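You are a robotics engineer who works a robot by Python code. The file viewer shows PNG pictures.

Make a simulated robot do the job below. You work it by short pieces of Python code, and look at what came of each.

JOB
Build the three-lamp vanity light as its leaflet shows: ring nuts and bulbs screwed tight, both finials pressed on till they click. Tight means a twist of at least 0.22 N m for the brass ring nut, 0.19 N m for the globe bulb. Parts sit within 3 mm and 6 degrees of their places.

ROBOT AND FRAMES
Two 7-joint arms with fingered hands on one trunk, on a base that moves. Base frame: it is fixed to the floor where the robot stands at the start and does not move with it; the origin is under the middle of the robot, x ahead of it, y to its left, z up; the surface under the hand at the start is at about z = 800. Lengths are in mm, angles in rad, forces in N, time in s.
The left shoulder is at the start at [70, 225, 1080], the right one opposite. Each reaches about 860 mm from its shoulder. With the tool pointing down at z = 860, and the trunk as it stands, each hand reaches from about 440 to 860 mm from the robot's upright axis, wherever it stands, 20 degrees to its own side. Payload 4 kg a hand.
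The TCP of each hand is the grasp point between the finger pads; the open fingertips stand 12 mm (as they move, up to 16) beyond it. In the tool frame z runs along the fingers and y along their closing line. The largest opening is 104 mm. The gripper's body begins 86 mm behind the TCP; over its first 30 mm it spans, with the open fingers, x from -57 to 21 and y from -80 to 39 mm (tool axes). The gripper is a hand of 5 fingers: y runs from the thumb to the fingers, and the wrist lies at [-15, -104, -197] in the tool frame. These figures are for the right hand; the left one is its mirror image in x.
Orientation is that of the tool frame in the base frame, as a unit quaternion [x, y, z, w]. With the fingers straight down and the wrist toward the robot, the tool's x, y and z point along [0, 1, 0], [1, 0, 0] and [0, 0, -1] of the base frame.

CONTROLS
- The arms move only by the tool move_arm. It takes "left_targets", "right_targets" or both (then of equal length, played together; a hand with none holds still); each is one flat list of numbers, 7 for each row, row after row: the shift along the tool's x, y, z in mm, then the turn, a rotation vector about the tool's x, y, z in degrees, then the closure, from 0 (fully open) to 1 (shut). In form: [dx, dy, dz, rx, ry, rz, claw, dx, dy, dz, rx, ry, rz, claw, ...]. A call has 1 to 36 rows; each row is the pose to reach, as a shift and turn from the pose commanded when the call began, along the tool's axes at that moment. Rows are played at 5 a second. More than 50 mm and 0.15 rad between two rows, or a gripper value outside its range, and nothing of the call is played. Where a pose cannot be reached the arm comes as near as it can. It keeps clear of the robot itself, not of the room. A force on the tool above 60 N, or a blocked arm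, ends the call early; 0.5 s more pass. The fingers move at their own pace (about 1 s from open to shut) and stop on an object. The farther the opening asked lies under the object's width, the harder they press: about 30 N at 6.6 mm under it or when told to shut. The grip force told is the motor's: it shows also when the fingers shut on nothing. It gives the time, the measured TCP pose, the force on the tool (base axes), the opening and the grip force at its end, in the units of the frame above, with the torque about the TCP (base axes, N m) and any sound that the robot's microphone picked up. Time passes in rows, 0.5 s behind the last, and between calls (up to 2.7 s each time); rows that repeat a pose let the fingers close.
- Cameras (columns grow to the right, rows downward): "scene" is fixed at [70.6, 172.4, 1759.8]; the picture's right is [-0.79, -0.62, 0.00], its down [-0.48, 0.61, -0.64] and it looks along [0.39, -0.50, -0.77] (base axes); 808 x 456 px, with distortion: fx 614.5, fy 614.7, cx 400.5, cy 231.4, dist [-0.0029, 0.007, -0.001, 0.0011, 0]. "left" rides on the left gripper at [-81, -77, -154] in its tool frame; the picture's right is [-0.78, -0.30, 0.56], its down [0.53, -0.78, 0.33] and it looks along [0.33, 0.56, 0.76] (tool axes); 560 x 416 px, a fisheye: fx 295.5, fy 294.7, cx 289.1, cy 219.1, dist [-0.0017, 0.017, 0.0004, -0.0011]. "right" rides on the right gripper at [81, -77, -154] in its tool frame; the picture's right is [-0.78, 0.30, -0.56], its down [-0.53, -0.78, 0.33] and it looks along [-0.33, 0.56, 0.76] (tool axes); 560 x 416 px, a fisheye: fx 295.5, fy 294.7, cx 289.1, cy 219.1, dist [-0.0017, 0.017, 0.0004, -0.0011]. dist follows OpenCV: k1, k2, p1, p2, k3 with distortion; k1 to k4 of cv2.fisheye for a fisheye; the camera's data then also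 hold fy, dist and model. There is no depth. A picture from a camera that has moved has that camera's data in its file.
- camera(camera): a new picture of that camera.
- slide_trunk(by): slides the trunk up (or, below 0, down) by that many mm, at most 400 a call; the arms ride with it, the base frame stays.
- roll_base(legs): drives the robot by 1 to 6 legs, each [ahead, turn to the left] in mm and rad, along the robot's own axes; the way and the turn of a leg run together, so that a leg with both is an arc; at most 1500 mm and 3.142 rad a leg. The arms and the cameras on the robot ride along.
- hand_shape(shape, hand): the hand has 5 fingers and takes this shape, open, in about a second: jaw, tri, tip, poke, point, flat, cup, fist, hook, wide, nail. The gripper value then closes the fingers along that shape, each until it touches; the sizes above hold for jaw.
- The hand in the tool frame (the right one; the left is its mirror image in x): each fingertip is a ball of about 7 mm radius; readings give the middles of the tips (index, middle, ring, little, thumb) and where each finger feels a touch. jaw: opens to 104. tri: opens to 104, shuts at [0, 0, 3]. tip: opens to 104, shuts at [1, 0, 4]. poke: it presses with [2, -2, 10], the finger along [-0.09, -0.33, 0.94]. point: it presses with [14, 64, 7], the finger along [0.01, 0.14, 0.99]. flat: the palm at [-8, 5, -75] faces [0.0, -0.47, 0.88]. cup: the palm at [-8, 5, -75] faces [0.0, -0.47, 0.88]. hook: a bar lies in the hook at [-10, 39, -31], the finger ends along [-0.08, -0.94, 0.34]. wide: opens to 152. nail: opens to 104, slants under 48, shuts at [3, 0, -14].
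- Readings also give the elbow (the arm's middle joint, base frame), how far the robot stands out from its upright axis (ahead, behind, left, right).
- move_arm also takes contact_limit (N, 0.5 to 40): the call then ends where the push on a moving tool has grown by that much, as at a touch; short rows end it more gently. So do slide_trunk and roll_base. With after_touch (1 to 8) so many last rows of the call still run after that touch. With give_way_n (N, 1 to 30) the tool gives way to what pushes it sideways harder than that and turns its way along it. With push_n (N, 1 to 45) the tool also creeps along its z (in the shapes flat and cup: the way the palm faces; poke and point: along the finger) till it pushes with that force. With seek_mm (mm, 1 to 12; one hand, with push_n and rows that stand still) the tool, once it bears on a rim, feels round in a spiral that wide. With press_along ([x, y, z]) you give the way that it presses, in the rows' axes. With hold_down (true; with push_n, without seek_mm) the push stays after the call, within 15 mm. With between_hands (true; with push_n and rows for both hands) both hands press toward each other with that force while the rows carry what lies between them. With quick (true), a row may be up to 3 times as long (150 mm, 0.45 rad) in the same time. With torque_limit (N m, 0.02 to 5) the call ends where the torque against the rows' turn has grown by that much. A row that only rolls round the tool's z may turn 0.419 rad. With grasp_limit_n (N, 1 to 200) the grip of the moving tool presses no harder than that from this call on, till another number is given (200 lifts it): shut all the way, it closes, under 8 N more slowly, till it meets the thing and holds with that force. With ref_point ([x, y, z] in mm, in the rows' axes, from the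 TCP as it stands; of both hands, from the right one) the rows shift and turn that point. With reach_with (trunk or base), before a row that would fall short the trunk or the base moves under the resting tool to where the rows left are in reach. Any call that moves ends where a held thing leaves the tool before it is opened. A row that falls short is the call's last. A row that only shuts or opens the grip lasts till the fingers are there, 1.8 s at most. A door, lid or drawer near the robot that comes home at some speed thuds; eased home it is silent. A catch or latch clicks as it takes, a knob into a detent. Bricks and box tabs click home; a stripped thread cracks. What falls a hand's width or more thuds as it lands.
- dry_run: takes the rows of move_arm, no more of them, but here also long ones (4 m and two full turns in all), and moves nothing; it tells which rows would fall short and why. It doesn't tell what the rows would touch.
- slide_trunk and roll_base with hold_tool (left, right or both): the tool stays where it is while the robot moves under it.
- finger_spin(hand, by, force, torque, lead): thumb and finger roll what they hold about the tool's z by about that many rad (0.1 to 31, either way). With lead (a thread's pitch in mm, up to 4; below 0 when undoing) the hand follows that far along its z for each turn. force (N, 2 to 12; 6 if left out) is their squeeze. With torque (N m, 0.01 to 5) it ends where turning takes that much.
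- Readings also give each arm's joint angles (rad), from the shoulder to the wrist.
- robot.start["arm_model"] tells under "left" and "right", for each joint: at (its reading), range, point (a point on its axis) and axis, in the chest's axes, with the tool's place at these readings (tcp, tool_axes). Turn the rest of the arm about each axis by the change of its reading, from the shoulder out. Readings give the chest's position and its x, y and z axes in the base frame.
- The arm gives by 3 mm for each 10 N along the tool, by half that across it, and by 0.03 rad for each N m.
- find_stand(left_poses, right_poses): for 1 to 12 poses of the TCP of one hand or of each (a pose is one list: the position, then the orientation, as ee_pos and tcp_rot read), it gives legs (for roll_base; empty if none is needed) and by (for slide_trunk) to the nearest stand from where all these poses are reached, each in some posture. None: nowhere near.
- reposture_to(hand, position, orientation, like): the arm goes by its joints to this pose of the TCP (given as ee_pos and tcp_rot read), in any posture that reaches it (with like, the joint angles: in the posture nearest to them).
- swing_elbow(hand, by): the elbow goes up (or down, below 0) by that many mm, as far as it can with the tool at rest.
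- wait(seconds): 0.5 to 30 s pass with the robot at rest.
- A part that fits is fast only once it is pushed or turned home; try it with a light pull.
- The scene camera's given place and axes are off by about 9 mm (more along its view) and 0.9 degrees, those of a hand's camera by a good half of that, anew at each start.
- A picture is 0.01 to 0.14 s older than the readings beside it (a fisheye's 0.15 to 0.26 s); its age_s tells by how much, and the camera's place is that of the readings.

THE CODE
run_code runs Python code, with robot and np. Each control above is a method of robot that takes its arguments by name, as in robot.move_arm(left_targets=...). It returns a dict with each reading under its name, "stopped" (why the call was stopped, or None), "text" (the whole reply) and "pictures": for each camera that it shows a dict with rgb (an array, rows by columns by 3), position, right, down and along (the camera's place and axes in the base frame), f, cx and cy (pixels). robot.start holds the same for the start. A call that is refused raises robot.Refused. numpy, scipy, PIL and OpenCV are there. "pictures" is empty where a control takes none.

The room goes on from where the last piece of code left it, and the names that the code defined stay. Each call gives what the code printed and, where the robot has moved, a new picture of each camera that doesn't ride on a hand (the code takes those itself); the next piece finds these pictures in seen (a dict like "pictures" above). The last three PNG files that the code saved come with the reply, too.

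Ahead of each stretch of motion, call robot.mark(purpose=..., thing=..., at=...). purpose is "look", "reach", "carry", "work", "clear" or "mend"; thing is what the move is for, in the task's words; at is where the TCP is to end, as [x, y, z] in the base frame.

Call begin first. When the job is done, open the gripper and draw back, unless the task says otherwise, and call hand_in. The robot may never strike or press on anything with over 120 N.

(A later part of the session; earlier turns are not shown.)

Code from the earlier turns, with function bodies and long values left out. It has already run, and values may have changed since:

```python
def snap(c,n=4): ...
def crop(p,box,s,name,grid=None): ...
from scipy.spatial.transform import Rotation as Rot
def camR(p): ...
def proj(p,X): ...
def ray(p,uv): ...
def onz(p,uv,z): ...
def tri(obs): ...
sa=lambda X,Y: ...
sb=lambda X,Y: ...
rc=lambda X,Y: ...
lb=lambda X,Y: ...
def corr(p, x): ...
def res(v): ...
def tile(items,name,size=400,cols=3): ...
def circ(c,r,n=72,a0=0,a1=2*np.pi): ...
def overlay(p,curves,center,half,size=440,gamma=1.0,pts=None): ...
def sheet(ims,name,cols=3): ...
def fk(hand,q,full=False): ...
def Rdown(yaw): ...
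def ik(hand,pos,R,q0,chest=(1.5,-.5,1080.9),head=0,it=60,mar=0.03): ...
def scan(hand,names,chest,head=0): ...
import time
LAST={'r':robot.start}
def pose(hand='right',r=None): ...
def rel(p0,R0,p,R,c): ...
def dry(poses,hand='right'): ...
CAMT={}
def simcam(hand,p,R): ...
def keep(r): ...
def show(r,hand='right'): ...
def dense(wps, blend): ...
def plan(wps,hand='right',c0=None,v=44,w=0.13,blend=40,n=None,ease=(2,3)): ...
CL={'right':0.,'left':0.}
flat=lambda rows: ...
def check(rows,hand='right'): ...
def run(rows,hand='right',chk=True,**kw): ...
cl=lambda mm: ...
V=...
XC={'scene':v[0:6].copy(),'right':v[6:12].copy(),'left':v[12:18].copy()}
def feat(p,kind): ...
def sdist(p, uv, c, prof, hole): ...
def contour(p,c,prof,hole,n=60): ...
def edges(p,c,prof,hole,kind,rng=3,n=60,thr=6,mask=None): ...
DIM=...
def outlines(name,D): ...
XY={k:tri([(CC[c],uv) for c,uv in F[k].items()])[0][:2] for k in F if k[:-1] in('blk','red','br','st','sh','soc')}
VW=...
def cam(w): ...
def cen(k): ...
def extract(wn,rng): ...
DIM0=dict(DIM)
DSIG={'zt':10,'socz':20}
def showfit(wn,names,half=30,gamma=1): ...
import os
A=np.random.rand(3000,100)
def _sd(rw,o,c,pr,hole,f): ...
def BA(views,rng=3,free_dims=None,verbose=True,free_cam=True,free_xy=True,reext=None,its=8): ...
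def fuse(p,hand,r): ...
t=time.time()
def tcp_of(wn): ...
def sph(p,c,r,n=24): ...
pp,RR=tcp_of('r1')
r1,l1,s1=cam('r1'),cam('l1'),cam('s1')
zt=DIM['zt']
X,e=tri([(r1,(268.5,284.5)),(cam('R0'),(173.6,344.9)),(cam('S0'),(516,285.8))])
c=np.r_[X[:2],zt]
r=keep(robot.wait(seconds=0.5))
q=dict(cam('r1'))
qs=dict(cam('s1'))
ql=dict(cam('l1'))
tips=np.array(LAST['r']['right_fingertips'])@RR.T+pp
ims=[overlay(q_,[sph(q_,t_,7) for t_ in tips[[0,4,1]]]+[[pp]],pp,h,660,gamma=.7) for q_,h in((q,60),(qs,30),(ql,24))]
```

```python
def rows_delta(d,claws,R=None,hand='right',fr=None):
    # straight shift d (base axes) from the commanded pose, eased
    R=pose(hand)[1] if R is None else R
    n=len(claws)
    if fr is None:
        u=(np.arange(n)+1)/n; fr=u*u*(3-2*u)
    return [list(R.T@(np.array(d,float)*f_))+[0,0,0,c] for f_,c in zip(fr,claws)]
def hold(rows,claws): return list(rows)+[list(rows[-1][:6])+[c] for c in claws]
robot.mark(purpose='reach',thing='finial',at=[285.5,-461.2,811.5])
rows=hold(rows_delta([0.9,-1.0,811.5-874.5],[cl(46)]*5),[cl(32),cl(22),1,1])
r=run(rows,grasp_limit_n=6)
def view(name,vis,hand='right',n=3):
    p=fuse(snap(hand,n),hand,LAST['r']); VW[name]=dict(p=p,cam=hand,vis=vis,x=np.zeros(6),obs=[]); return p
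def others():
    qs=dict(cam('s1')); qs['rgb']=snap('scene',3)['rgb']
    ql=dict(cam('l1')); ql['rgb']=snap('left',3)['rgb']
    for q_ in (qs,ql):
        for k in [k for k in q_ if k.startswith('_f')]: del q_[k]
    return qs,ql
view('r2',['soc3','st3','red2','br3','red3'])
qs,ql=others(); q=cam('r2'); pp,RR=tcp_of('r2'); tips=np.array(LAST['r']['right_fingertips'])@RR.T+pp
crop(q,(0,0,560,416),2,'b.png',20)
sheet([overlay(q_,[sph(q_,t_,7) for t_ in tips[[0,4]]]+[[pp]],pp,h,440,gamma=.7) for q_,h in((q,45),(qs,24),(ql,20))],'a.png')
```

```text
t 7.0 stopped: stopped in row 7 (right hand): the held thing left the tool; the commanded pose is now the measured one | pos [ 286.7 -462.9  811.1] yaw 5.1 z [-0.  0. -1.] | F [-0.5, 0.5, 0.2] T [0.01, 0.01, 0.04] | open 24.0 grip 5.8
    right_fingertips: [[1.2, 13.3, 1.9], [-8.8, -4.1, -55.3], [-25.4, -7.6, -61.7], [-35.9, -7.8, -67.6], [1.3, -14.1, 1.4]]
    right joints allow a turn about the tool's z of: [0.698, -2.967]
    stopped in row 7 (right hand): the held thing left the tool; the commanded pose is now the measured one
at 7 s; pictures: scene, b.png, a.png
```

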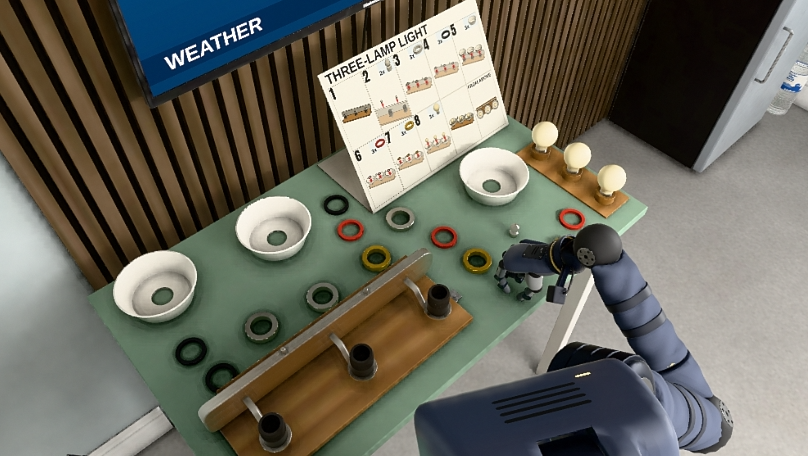

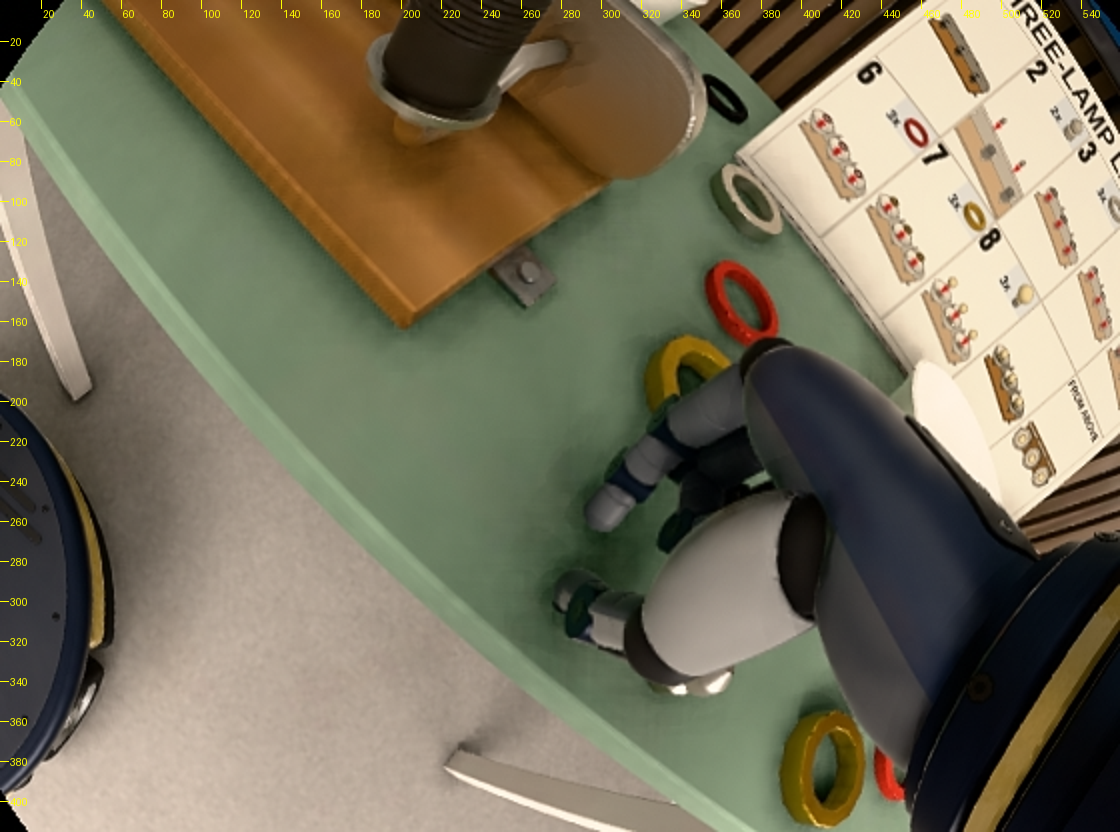

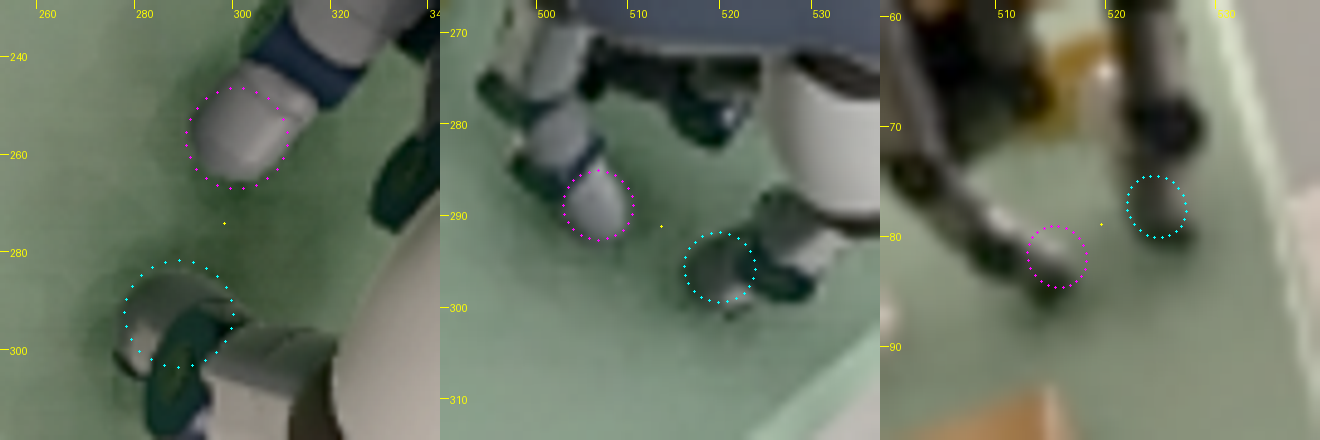

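```python
print(LAST['r']['text'])
view('r2',['soc3','st3','red2','br3'])
VW['r2']['vis']=['st3','red2','br3']
BA(list(VW),2,reext=['r2'],verbose=1)
qs,ql=others(); q=cam('r2'); pp,RR=tcp_of('r2'); print(pp)
print(onz(q,[(356,340),(338,343)],810))
X=onz(q,[(350,338)],812)[0]
sheet([overlay(q,[],X,45,660,gamma=.7),overlay(qs,[[X]],X,45,660,gamma=.7),overlay(ql,[[X]],X,24,660,gamma=.7),overlay(q,[[pp]],pp,30,660,gamma=.6)],'a.png',2)
```

```text
clock: 7.0
left_ee_pos: [490.1, 245.7, 966.0]
left_tcp_rot: [0.913, 0.246, 0.085, 0.313]
left_force: [-0.6, 0.3, -0.6]
left_mean force: [0.25, 0.13, 0.66]
left_wrist_torque: [-0.03, -0.03, -0.03]
left_opening: 103.6
left_grip_force: 0.1
left_shape: jaw
left_fingertips: [[-6.3, 57.8, 2.8], [11.5, 58.9, 5.0], [28.4, 60.5, 0.5], [42.5, 56.8, -18.6], [-0.3, -59.0, 1.3]]
left_joint angles: [0.459, 1.396, -0.424, 1.963, 2.443, -0.682, -1.056]
left_elbow: [117.4, 547.9, 1031.2]
right_ee_pos: [286.7, -462.9, 811.1]
right_tcp_rot: [0.675, 0.738, 0.0, -0.001]
right_force: [-0.5, 0.5, 0.2]
right_mean force: [0.27, 0.13, 1.42]
right_wrist_torque: [0.01, 0.01, 0.04]
right_opening: 24.0
right_grip_force: 5.8
right_shape: tip
right_fingertips: [[1.2, 13.3, 1.9], [-8.8, -4.1, -55.3], [-25.4, -7.6, -61.7], [-35.9, -7.8, -67.6], [1.3, -14.1, 1.4]]
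right_joint angles: [-0.583, 0.553, 1.028, 2.313, 1.171, -1.531, -0.255]
right_elbow: [-72.0, -412.7, 847.3]
right joints allow a turn about the tool's z of: [0.698, -2.967]
trunk travel left (down, up): [-576.0, 364.0]
robot x, y, heading: [0.2, 0.2, 0.001]
stands out: [554.0, 270.0, 619.0, 532.0]
chest position: [0.7, 1.5, 1080.4]
chest axes: [[1.0, 0.0, -0.0001], [0.0, 1.0, -0.0001], [0.0001, 0.0001, 1.0]]
stopped in row 7 (right hand): the held thing left the tool; the commanded pose is now the measured one
scene [-0.56  0.43 -0.67] [ 1.85 -5.   -4.41] sd [2.4  2.06 2.89]
right [ 0.21 -0.48  0.21] [-4.33 -0.2  -2.68] sd [1.63 2.05 1.73]
left [-0.23  0.42 -0.52] [ 1.99 -2.49 -1.03] sd [1.92 1.42 1.6 ]
r1 [ 0.04 -0.02 -0.02] [-0.02 -0.2  -0.76] med|e| 0.13
l1 [-0.09  0.08 -0.04] [0.18 0.2  0.  ] med|e| 0.21
r2 [-0.   -0.03  0.02] [-0.33  0.17 -0.39] med|e| 0.13
{'zt': 797.7, 'blkRo': 26.3, 'blkRi': 17.8, 'blkh': 7.2, 'redRo': 25.5, 'redRi': 19.1, 'redh': 8.3, 'brRo': 26.6, 'brRi': 19.1, 'brh': 12.4, 'stRo': 28.9, 'stRi': 19.1, 'sth': 11.5, 'shRo': 73.0, 'shh': 46.4, 'shRi': 20.6, 'sht': 3.7, 'socz': 901.7, 'socRi': 13.3, 'socRo': 17.8, 'shRb': 54.9}
{'blk1': [661.0, -9.1], 'blk2': [580.5, -9.8], 'blk3': [693.7, -419.9], 'st1': [600.2, -119.1], 'st2': [559.1, -234.0], 'st3': [564.1, -471.8], 'red1': [625.7, -387.6], 'red2': [468.1, -492.0], 'red3': [290.7, -696.9], 'br1': [539.8, -365.2], 'br2': [383.4, -483.2], 'br3': [262.2, -619.9], 'sh1': [793.3, -50.2], 'sh2': [727.7, -280.6], 'sh3': [472.0, -672.1], 'soc1': [419.8, 13.0], 'soc2': [391.8, -154.6], 'soc3': [363.9, -322.3]}
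[ 286.47 -461.92  811.42]
[[ 269.45 -527.75  810.  ]
 [ 260.32 -512.3   810.  ]]
at 7 s; pictures: a.png
```

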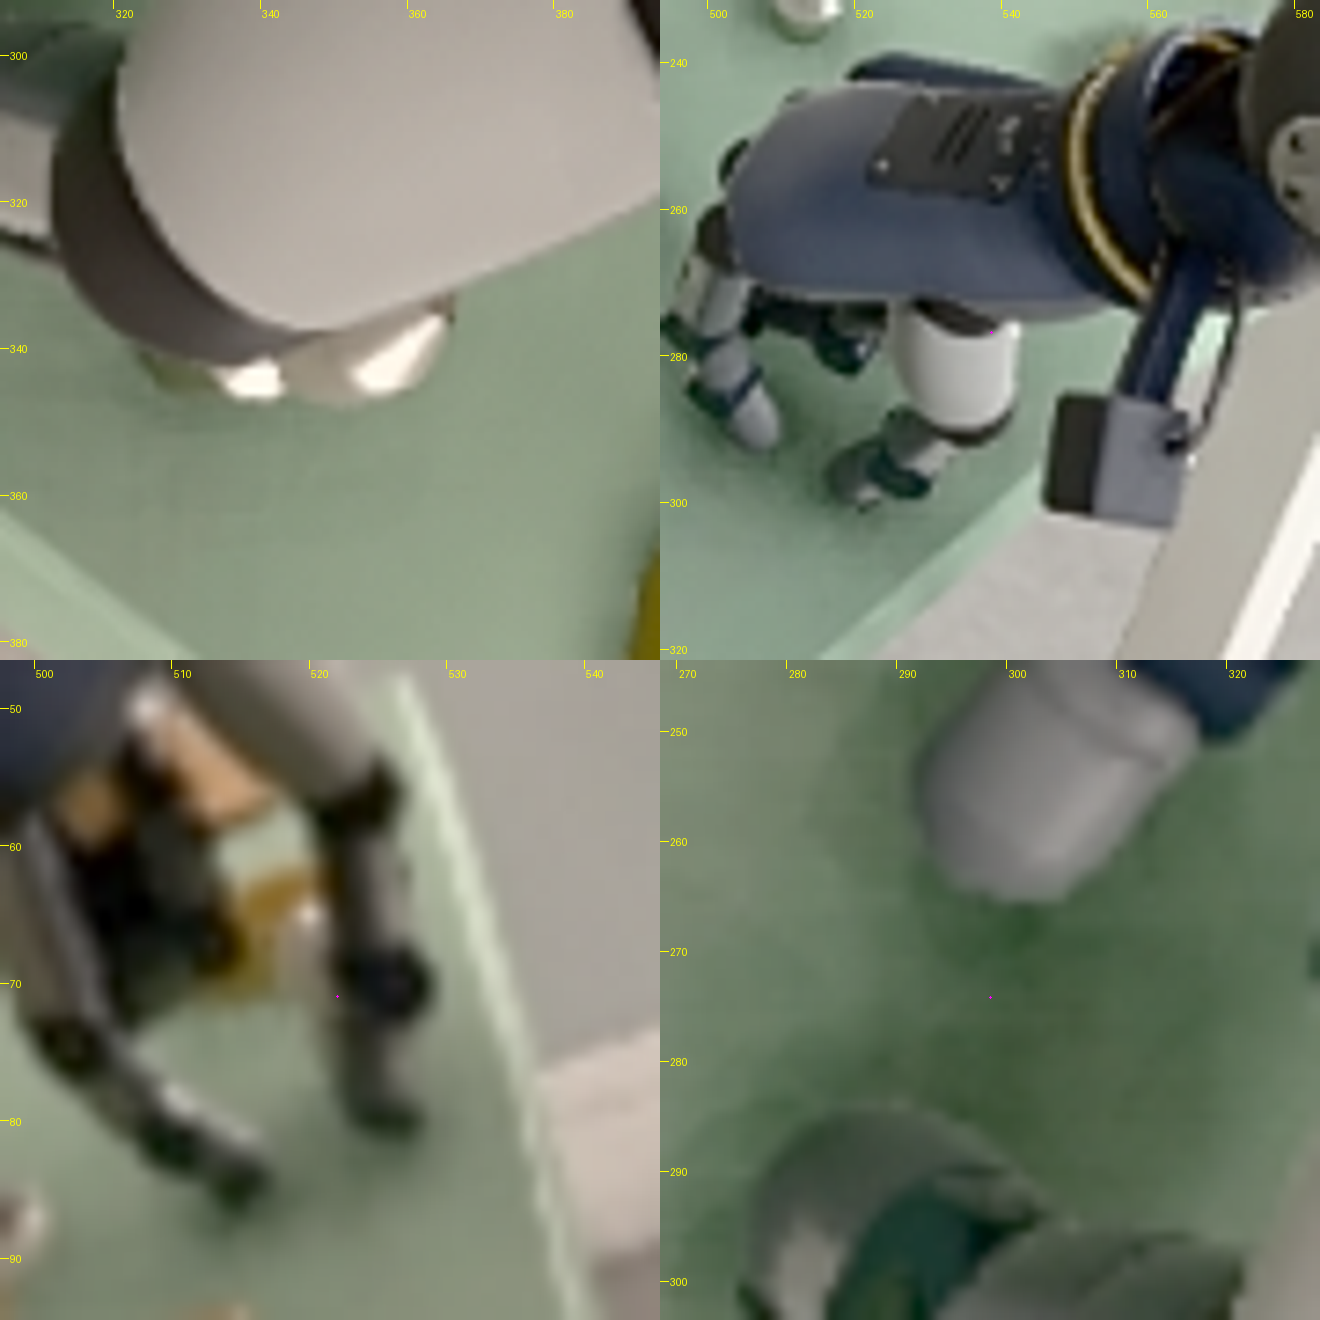

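```python
robot.mark(purpose='mend',thing='finial',at=[270,-517,862])
CL['right']=cl(24)
rows=plan([((286,-466,856),5,cl(70)),((270,-517,862),5,0)],blend=25,v=30,ease=(1.5,2))
r=run(rows,grasp_limit_n=200)
r=keep(robot.hand_shape(shape='tri',hand='right')); CL['right']=0; show(r)
view('r3',['st3','red2','br3','red3','soc3']); 
qs,ql=others(); q=cam('r3'); pp,RR=tcp_of('r3'); tips=np.array(LAST['r']['right_fingertips'])@RR.T+pp
crop(q,(0,0,560,416),2,'b.png',20)
sheet([overlay(q_,[sph(q_,t_,7) for t_ in tips[[0,4,1]]]+[[pp]],pp-[0,0,20],h,440,gamma=.7) for q_,h in((q,85),(qs,44),(ql,30))],'a.png')
```

```text
t 8.5 stopped: None | pos [ 270.3 -517.1  863. ] yaw 5.1 z [-0.  0. -1.] | F [0.2, -0.3, -0.2] T [0.01, -0.01, 0.04] | open 90.4 grip 0.1
    right_fingertips: [[0.5, 57.6, 3.4], [-7.6, -3.9, -46.6], [-24.8, -7.8, -55.5], [-36.7, -7.2, -62.5], [0.1, -57.7, 2.3]]
    right joints allow a turn about the tool's z of: [1.745, -2.094]
t 9.5 stopped: None | pos [ 270.4 -516.8  862.9] yaw 5.1 z [-0.  0. -1.] | F [-0.8, 0.4, 0.1] T [0.0, -0.02, 0.0] | open 96.2 grip 0.2
    right_fingertips: [[9.8, 58.5, 3.1], [-9.1, 55.3, 3.8], [-24.8, -7.8, -55.5], [-36.7, -7.2, -62.5], [-0.1, -58.7, 1.3]]
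at 10 s; pictures: scene, b.png, a.png
```

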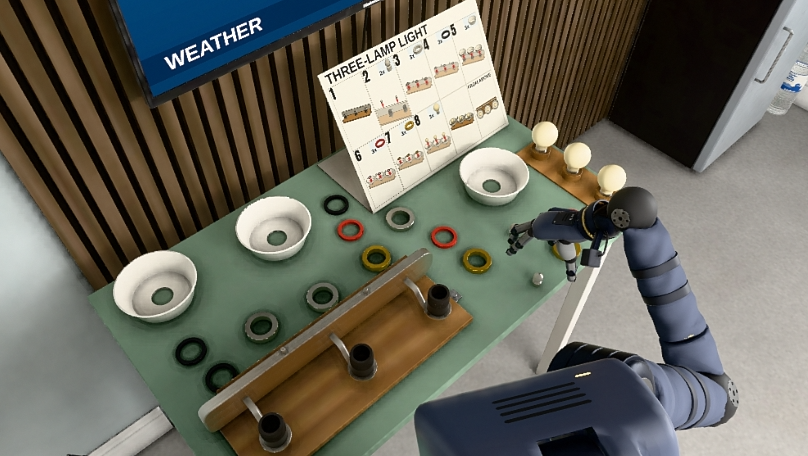

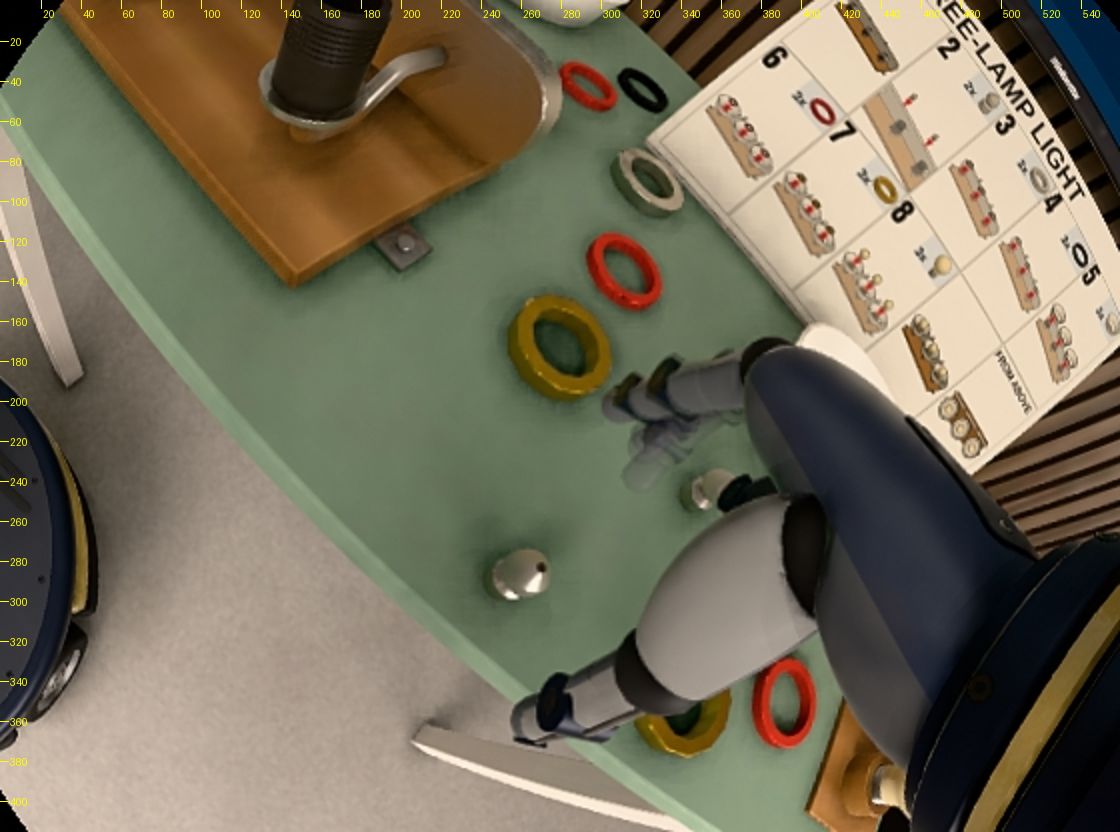

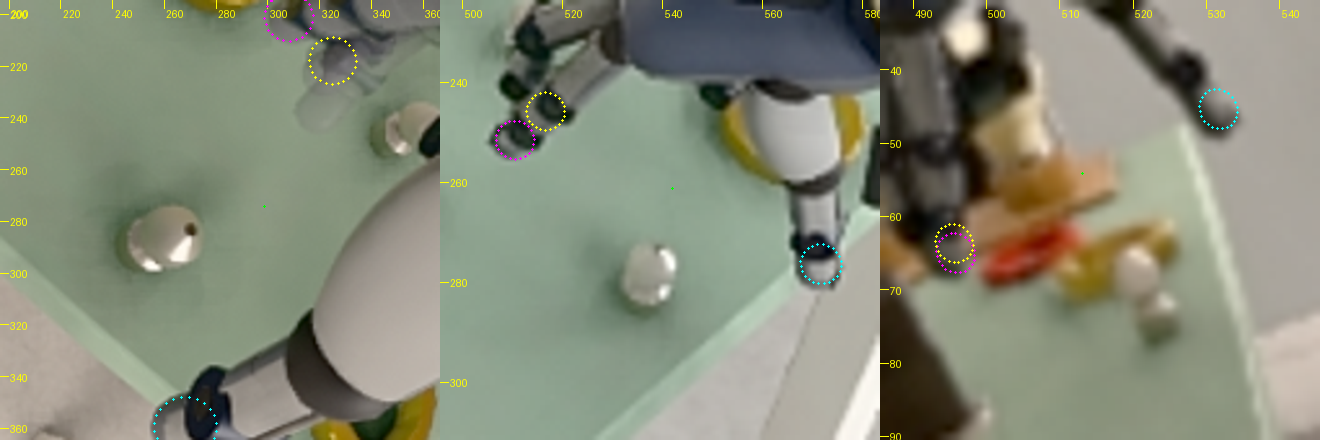

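```python
view('r3',['st3','red2','br2','red3'])
BA(list(VW),2,reext=['r3'],verbose=1)
qs,ql=others(); q=cam('r3'); pp,RR=tcp_of('r3'); print(pp)
zt=DIM['zt']
FP=[(8.3,0.3),(8.3,11),(6,15),(8.3,19),(9.2,23),(8.2,27),(5,31.5),(1.2,34.6)]
def fin_curves(c): return [circ(np.array(c)+[0,0,z],r_,20) for r_,z in FP]
X=onz(q,[(270.2,282.8)],zt+34.6)[0]; print(X)
c=np.r_[X[:2],zt]
X2=onz(cam('S0'),[(515,224)],zt+34.6)[0]; print(X2); c2=np.r_[X2[:2],zt]
sheet([overlay(q,[],c+[0,0,16],22,440,gamma=.7),overlay(q,fin_curves(c),c+[0,0,16],22,440,gamma=.7),overlay(qs,fin_curves(c),c+[0,0,16],12,440),overlay(ql,fin_curves(c),c+[0,0,16],12,440),overlay(q,fin_curves(c2),c2+[0,0,16],22,440,gamma=.7),overlay(qs,fin_curves(c2),c2+[0,0,16],12,440),
overlay(cam('r1'),fin_curves([285.5,-461.2,zt]),[285.5,-461.2,zt+16],22,440,gamma=.7),overlay(cam('R0'),fin_curves([285.5,-461.2,zt]),[285.5,-461.2,zt+16],12,440,gamma=.7),overlay(cam('R0'),fin_curves(c2),c2+[0,0,16],12,440,gamma=.7)],'a.png')
```

```text
scene [-0.55  0.43 -0.67] [ 1.93 -4.73 -4.51] sd [2.35 1.93 2.86]
right [ 0.21 -0.5   0.22] [-4.34 -0.38 -2.69] sd [1.6  2.02 1.72]
left [-0.23  0.42 -0.52] [ 1.93 -2.47 -1.09] sd [1.91 1.4  1.59]
l1 [-0.09  0.08 -0.04] [ 0.19  0.2  -0.  ] med|e| 0.21
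r2 [-0.   -0.01  0.03] [-0.28  0.26 -0.42] med|e| 0.12
r3 [ 0.   -0.06  0.02] [-0.16 -0.31  0.03] med|e| 0.12
{'zt': 797.7, 'blkRo': 26.3, 'blkRi': 17.9, 'blkh': 7.2, 'redRo': 25.5, 'redRi': 19.1, 'redh': 8.3, 'brRo': 26.7, 'brRi': 19.0, 'brh': 12.3, 'stRo': 28.9, 'stRi': 19.1, 'sth': 11.6, 'shRo': 73.1, 'shh': 46.4, 'shRi': 20.6, 'sht': 3.8, 'socz': 901.7, 'socRi': 13.3, 'socRo': 17.8, 'shRb': 54.8}
{'blk1': [661.1, -9.1], 'blk2': [580.6, -9.7], 'blk3': [693.9, -419.9], 'st1': [600.2, -119.1], 'st2': [559.1, -234.0], 'st3': [564.2, -471.8], 'red1': [625.8, -387.6], 'red2': [468.1, -492.0], 'red3': [290.9, -696.9], 'br1': [539.9, -365.2], 'br2': [383.3, -483.2], 'br3': [262.3, -620.0], 'sh1': [793.4, -50.2], 'sh2': [727.8, -280.6], 'sh3': [472.1, -672.1], 'soc1': [419.8, 13.1], 'soc2': [391.8, -154.5], 'soc3': [364.0, -322.3]}
[ 269.97 -516.27  862.77]
[ 267.39 -513.1   832.31]
[ 364.68 -586.06  832.31]
at 14 s; pictures: a.png
```

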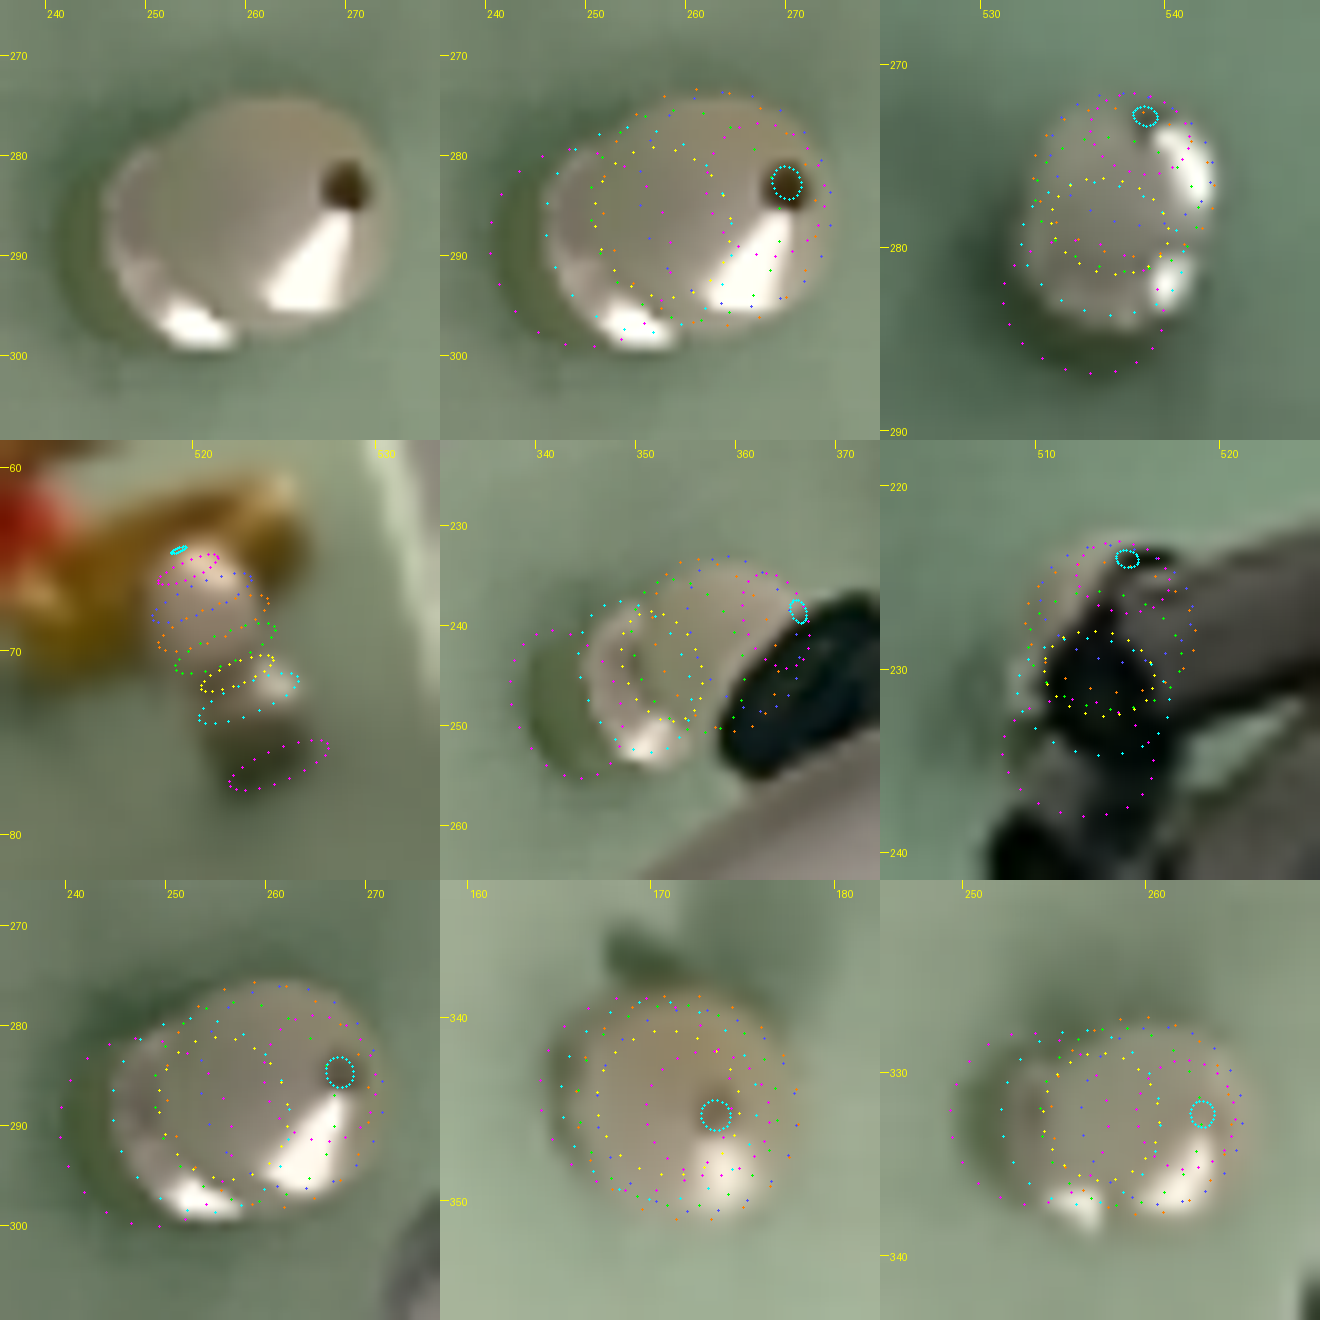

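```python
robot.mark(purpose='mend',thing='finial',at=[265.8,-513.6,815.7])
rows=rows_delta([-4.2,2.7,815.7-862.8],[cl(85),cl(70),cl(58),cl(52),cl(52)])
rows=hold(rows,[cl(52),1,1,1])
r=run(rows,grasp_limit_n=5)
view('r4',['st3','red2','br2'])
qs,ql=others(); q=cam('r4'); pp,RR=tcp_of('r4'); tips=np.array(LAST['r']['right_fingertips'])@RR.T+pp
sheet([overlay(q_,[sph(q_,t_,7) for t_ in tips[[0,4,1]]]+[[pp]],pp,h,440,gamma=.7) for q_,h in((q,45),(qs,24),(ql,20))],'a.png')
```

```text
t 18.2 stopped: None | pos [ 266.2 -515.2  815.6] yaw 5.1 z [-0.  0. -1.] | F [-1.0, -0.8, 1.1] T [0.0, -0.05, 0.01] | open 5.2 grip 4.0
    right_fingertips: [[9.7, 7.4, 4.3], [-7.6, 10.6, 3.9], [-25.0, -7.4, -59.7], [-35.8, -8.1, -65.3], [-1.1, -15.1, 2.6]]
    right_touch: [[6.3, 5.1, 4.5], [-5.5, 5.5, 5.8], -, -, [-0.1, -9.9, 5.1]]
    right joints allow a turn about the tool's z of: [1.396, -2.967]
at 18 s; pictures: scene, a.png
```

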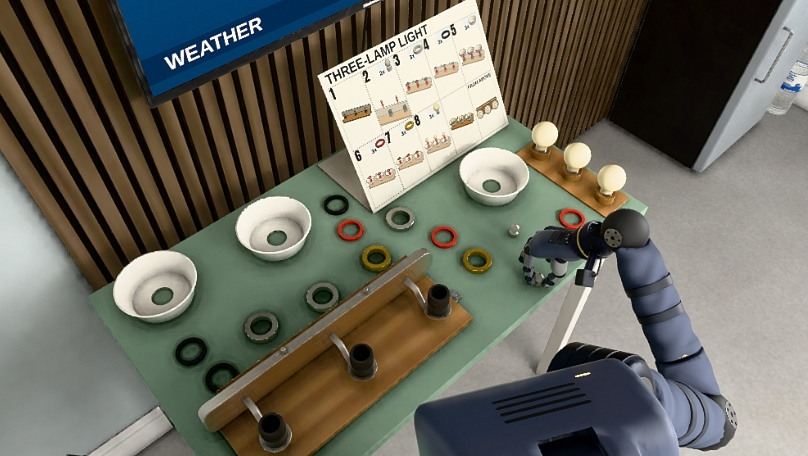

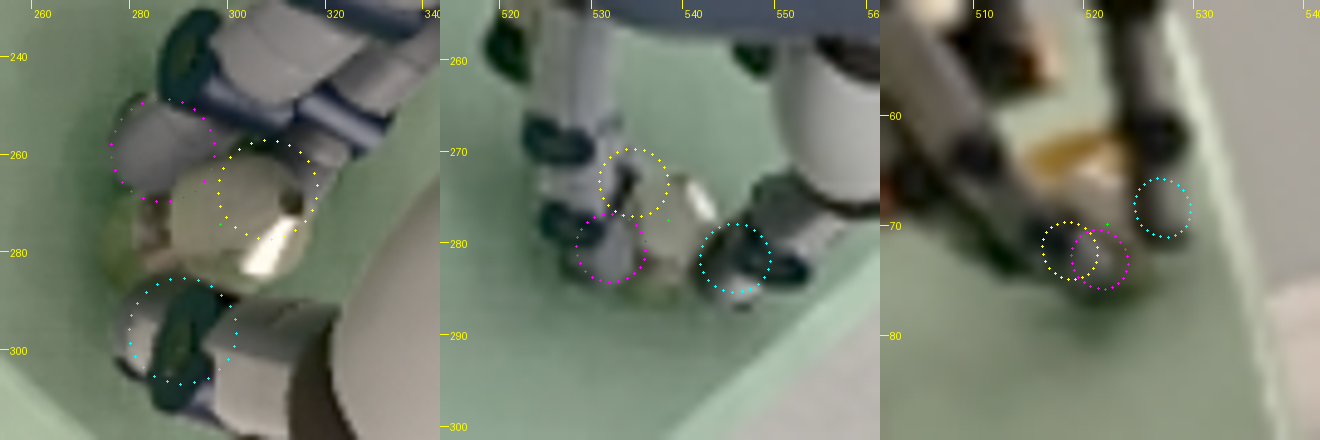

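```python
robot.mark(purpose='carry',thing='finial',at=[467,-252.7,924])
rows=plan([((275,-505,945),5,1),((455,-268,955),5,1),((467,-252.7,924),5,1)],blend=[60,25])
r=run(rows,grasp_limit_n=20)
view('r5',['st1','st2','red1','blk3','blk1','sh2','soc2'])
crop(cam('r5'),(0,0,560,416),2,'b.png',20)
```

```text
t 21.5 stopped: stopped in row 13 (right hand): the held thing left the tool; the commanded pose is now the measured one | pos [ 467.1 -252.5  926.5] yaw 5.1 z [ 0.  0. -1.] | F [0.0, -0.3, 0.0] T [0.01, 0.0, 0.01] | open 0.1 grip 20.1
    right_fingertips: [[5.6, -1.4, 1.8], [-10.8, 0.5, 1.4], [-24.7, -4.8, -66.2], [-37.3, -5.4, -70.2], [-0.8, 2.9, -0.8]]
    right joints allow a turn about the tool's z of: [2.094, -3.84]
    heard: thud
    stopped in row 13 (right hand): the held thing left the tool; the commanded pose is now the measured one
at 22 s; pictures: scene, b.png
```

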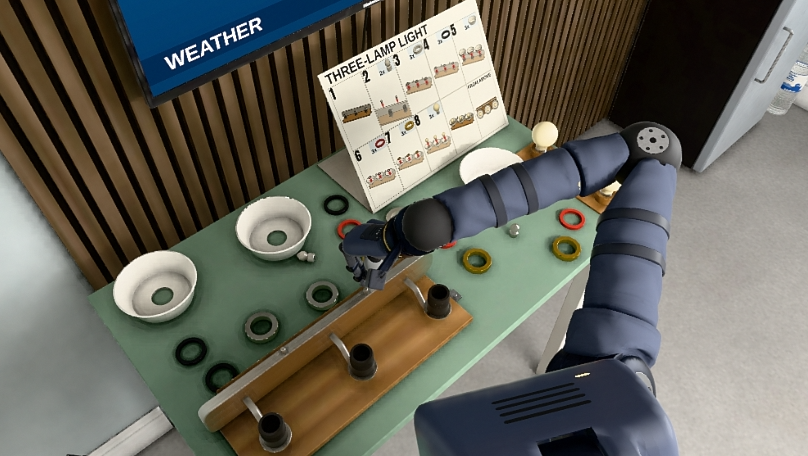

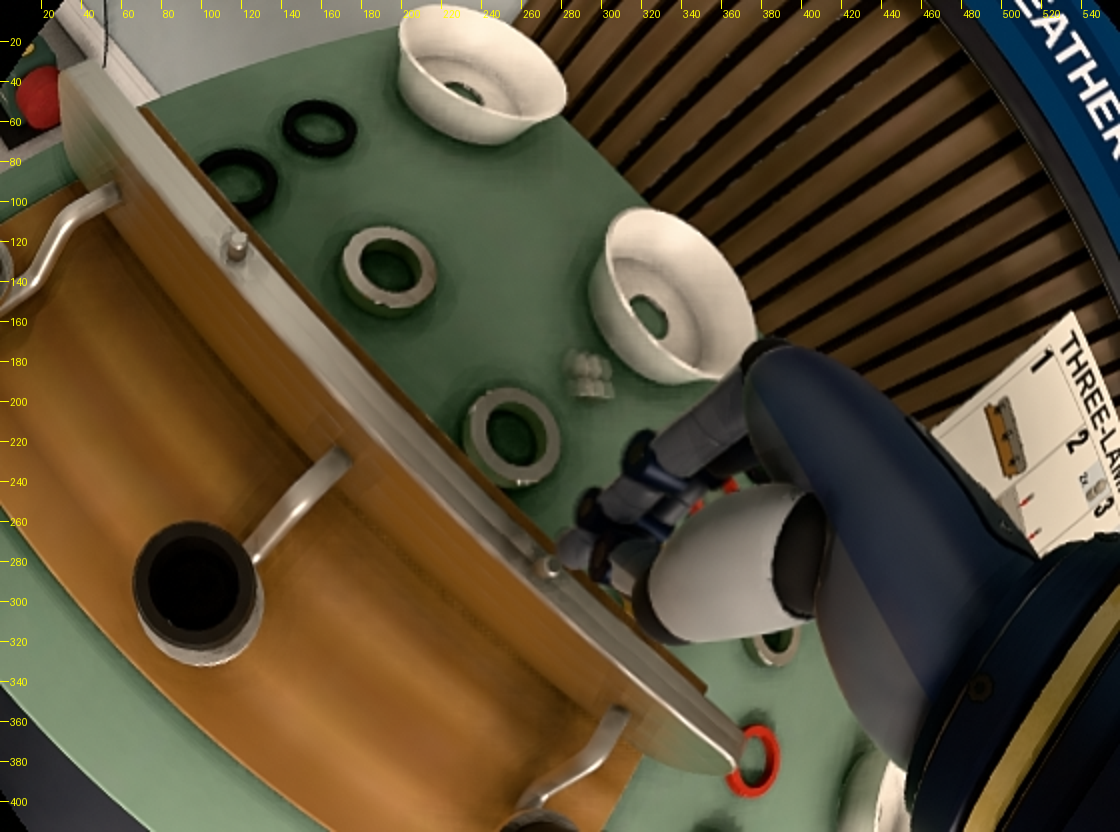

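```python
print(LAST['r']['text'])
view('r5',['st1','st2','blk1','sh2','sh1','soc2'])
qs,ql=others()
crop(cam('r5'),(0,0,560,416),2,'b.png',20); crop(qs,(90,160,450,400),3.5,'a.png',20)
```

```text
clock: 21.5
left_ee_pos: [490.0, 245.7, 966.0]
left_tcp_rot: [0.913, 0.246, 0.085, 0.313]
left_force: [0.0, -0.4, -0.3]
left_wrist_torque: [0.01, -0.02, 0.03]
left_opening: 103.6
left_grip_force: 0.2
left_shape: jaw
left_fingertips: [[-6.3, 57.8, 2.8], [11.5, 58.9, 5.0], [28.4, 60.5, 0.5], [42.5, 56.8, -18.6], [-0.3, -59.0, 1.3]]
left_joint angles: [0.461, 1.396, -0.424, 1.963, 2.443, -0.682, -1.052]
left_elbow: [117.4, 547.9, 1031.2]
right_ee_pos: [467.1, -252.5, 926.5]
right_tcp_rot: [0.675, 0.738, 0.0, 0.0]
right_force: [0.0, -0.3, 0.0]
right_wrist_torque: [0.01, 0.0, 0.01]
right_opening: 0.1
right_grip_force: 20.1
right_shape: tri
right_fingertips: [[5.6, -1.4, 1.8], [-10.8, 0.5, 1.4], [-24.7, -4.8, -66.2], [-37.3, -5.4, -70.2], [-0.8, 2.9, -0.8]]
right_joint angles: [-0.737, 1.995, 0.784, 2.288, 1.22, -1.018, 1.127]
right_elbow: [180.5, -517.8, 1179.4]
right joints allow a turn about the tool's z of: [2.094, -3.84]
trunk travel left (down, up): [-575.0, 365.0]
robot x, y, heading: [0.2, 0.2, 0.001]
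stands out: [554.0, 270.0, 619.0, 596.0]
chest position: [-0.2, -1.4, 1080.4]
chest axes: [[1.0, 0.0, 0.0], [0.0, 1.0, 0.0001], [0.0, -0.0001, 1.0]]
heard: thud
stopped in row 13 (right hand): the held thing left the tool; the commanded pose is now the measured one
at 22 s; pictures: b.png, a.png
```

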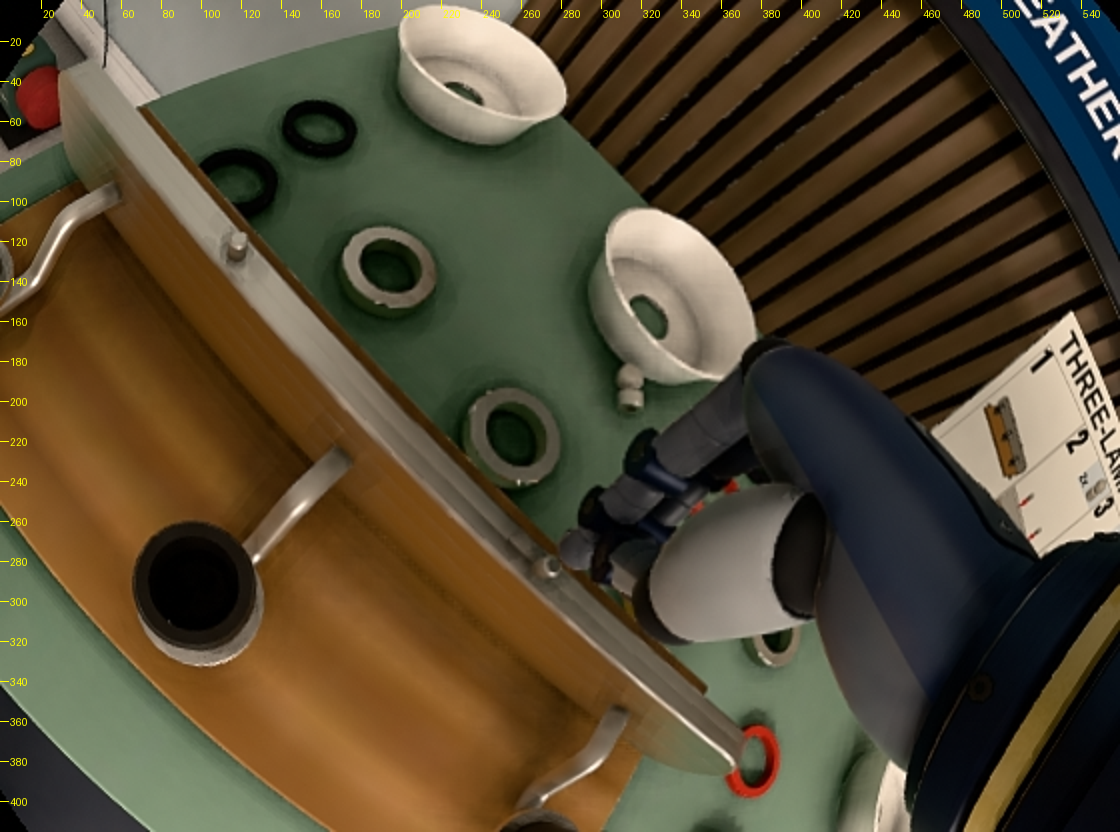

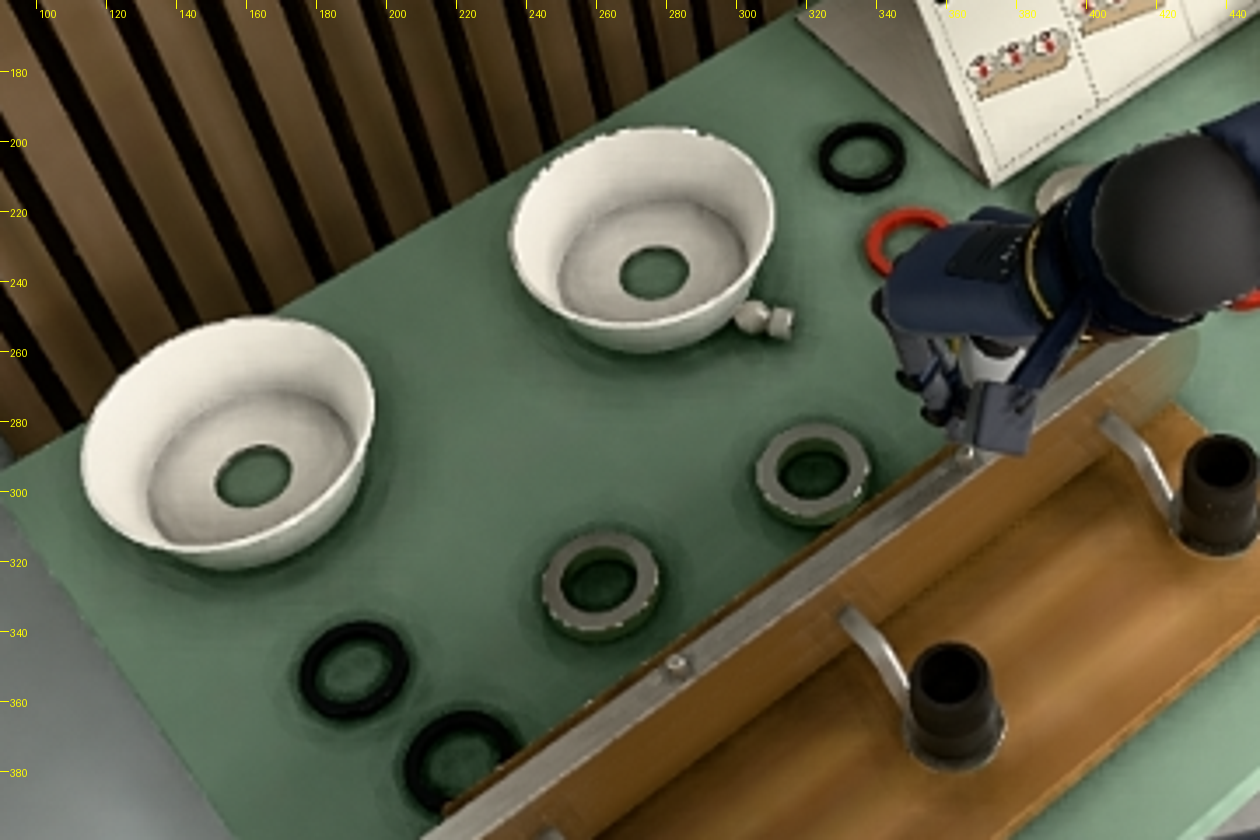

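```python
BA(list(VW),3,reext=['r4','r5'],verbose=False); BA(list(VW),2,reext=['r4','r5'],verbose=1)
q=cam('r5'); qs,ql=others(); zt=DIM['zt']
a_,e=tri([(q,(314.5,187.5)),(qs,(304.5,249.8))]); b_,e2=tri([(q,(314.8,200)),(qs,(312.8,251.8))]); print(a_,e,b_,e2)
def lying(mouth,head):
    d=np.array([np.cos(head),np.sin(head),0]); n=np.array([-d[1],d[0],0]); t=np.linspace(0,2*np.pi,16,endpoint=False)[:,None]
    return [np.array(mouth)+d*z+r_*(np.cos(t)*n+np.sin(t)*np.array([0,0,1.])) for r_,z in FP]
d=a_-b_; hd=np.arctan2(d[1],d[0]); print(np.degrees(hd))
mouth=np.r_[b_[:2]-5*np.array([np.cos(hd),np.sin(hd)]),zt+8.8]; print(mouth)
m=(a_+b_)/2
st=[np.array([495.2,-85.5,894]),np.array([466,-252.7,895])]
def stud_c(c,zb=884,r=3.2,h=11): return [circ([c[0],c[1],zb],r,12),circ([c[0],c[1],zb+h],r,12)]
sheet([overlay(q,lying(mouth,hd),m,20,440,gamma=.7),overlay(qs,lying(mouth,hd),m,15,440),overlay(ql,lying(mouth,hd),m,15,440),
 overlay(q,[],m,20,440,gamma=.7),overlay(qs,[],m,15,440),overlay(ql,[],m,15,440),
 overlay(q,stud_c(st[0]),st[0],16,440),overlay(q,stud_c(st[1]),st[1],16,440),overlay(ql,stud_c(st[0]),st[0],14,440)],'a.png')
```

```text
scene [-0.53  0.42 -0.68] [ 2.   -4.56 -4.77] sd [2.21 1.88 2.49]
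right [ 0.22 -0.53  0.23] [-4.2  -0.46 -2.5 ] sd [1.42 1.89 1.6 ]
left [-0.23  0.44 -0.56] [ 1.7  -2.33 -0.91] sd [1.89 1.37 1.52]
r3 [-0.02 -0.05  0.01] [ 0.   -0.18  0.07] med|e| 0.11
r4 [ 0.11  0.   -0.05] [-0.28 -0.45 -0.37] med|e| 0.11
r5 [-0.04 -0.08  0.12] [-0.25  0.    0.42] med|e| 0.24
{'zt': 797.4, 'blkRo': 26.3, 'blkRi': 18.0, 'blkh': 7.3, 'redRo': 25.5, 'redRi': 19.1, 'redh': 8.4, 'brRo': 26.7, 'brRi': 19.0, 'brh': 12.3, 'stRo': 28.9, 'stRi': 19.2, 'sth': 11.6, 'shRo': 73.1, 'shh': 46.1, 'shRi': 20.8, 'sht': 3.9, 'socz': 901.7, 'socRi': 13.4, 'socRo': 17.8, 'shRb': 55.1}
{'blk1': [661.2, -9.3], 'blk2': [580.6, -9.8], 'blk3': [694.3, -420.2], 'st1': [600.3, -119.2], 'st2': [559.5, -234.3], 'st3': [564.6, -472.2], 'red1': [626.2, -387.9], 'red2': [468.4, -492.4], 'red3': [291.1, -697.5], 'br1': [540.2, -365.5], 'br2': [383.6, -483.6], 'br3': [262.5, -620.5], 'sh1': [794.0, -50.1], 'sh2': [728.4, -280.8], 'sh3': [472.5, -672.9], 'soc1': [419.8, 13.1], 'soc2': [391.9, -154.6], 'soc3': [364.2, -322.6]}
[ 654.84 -285.02  811.05] [array([2.3, 0.5]), array([-0.7,  1.5])] [ 643.29 -295.41  804.34] [array([2. , 0.5]), array([-0.6,  1.3])]
41.968491453353224
[ 639.58 -298.75  806.22]
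at 22 s; pictures: a.png
```

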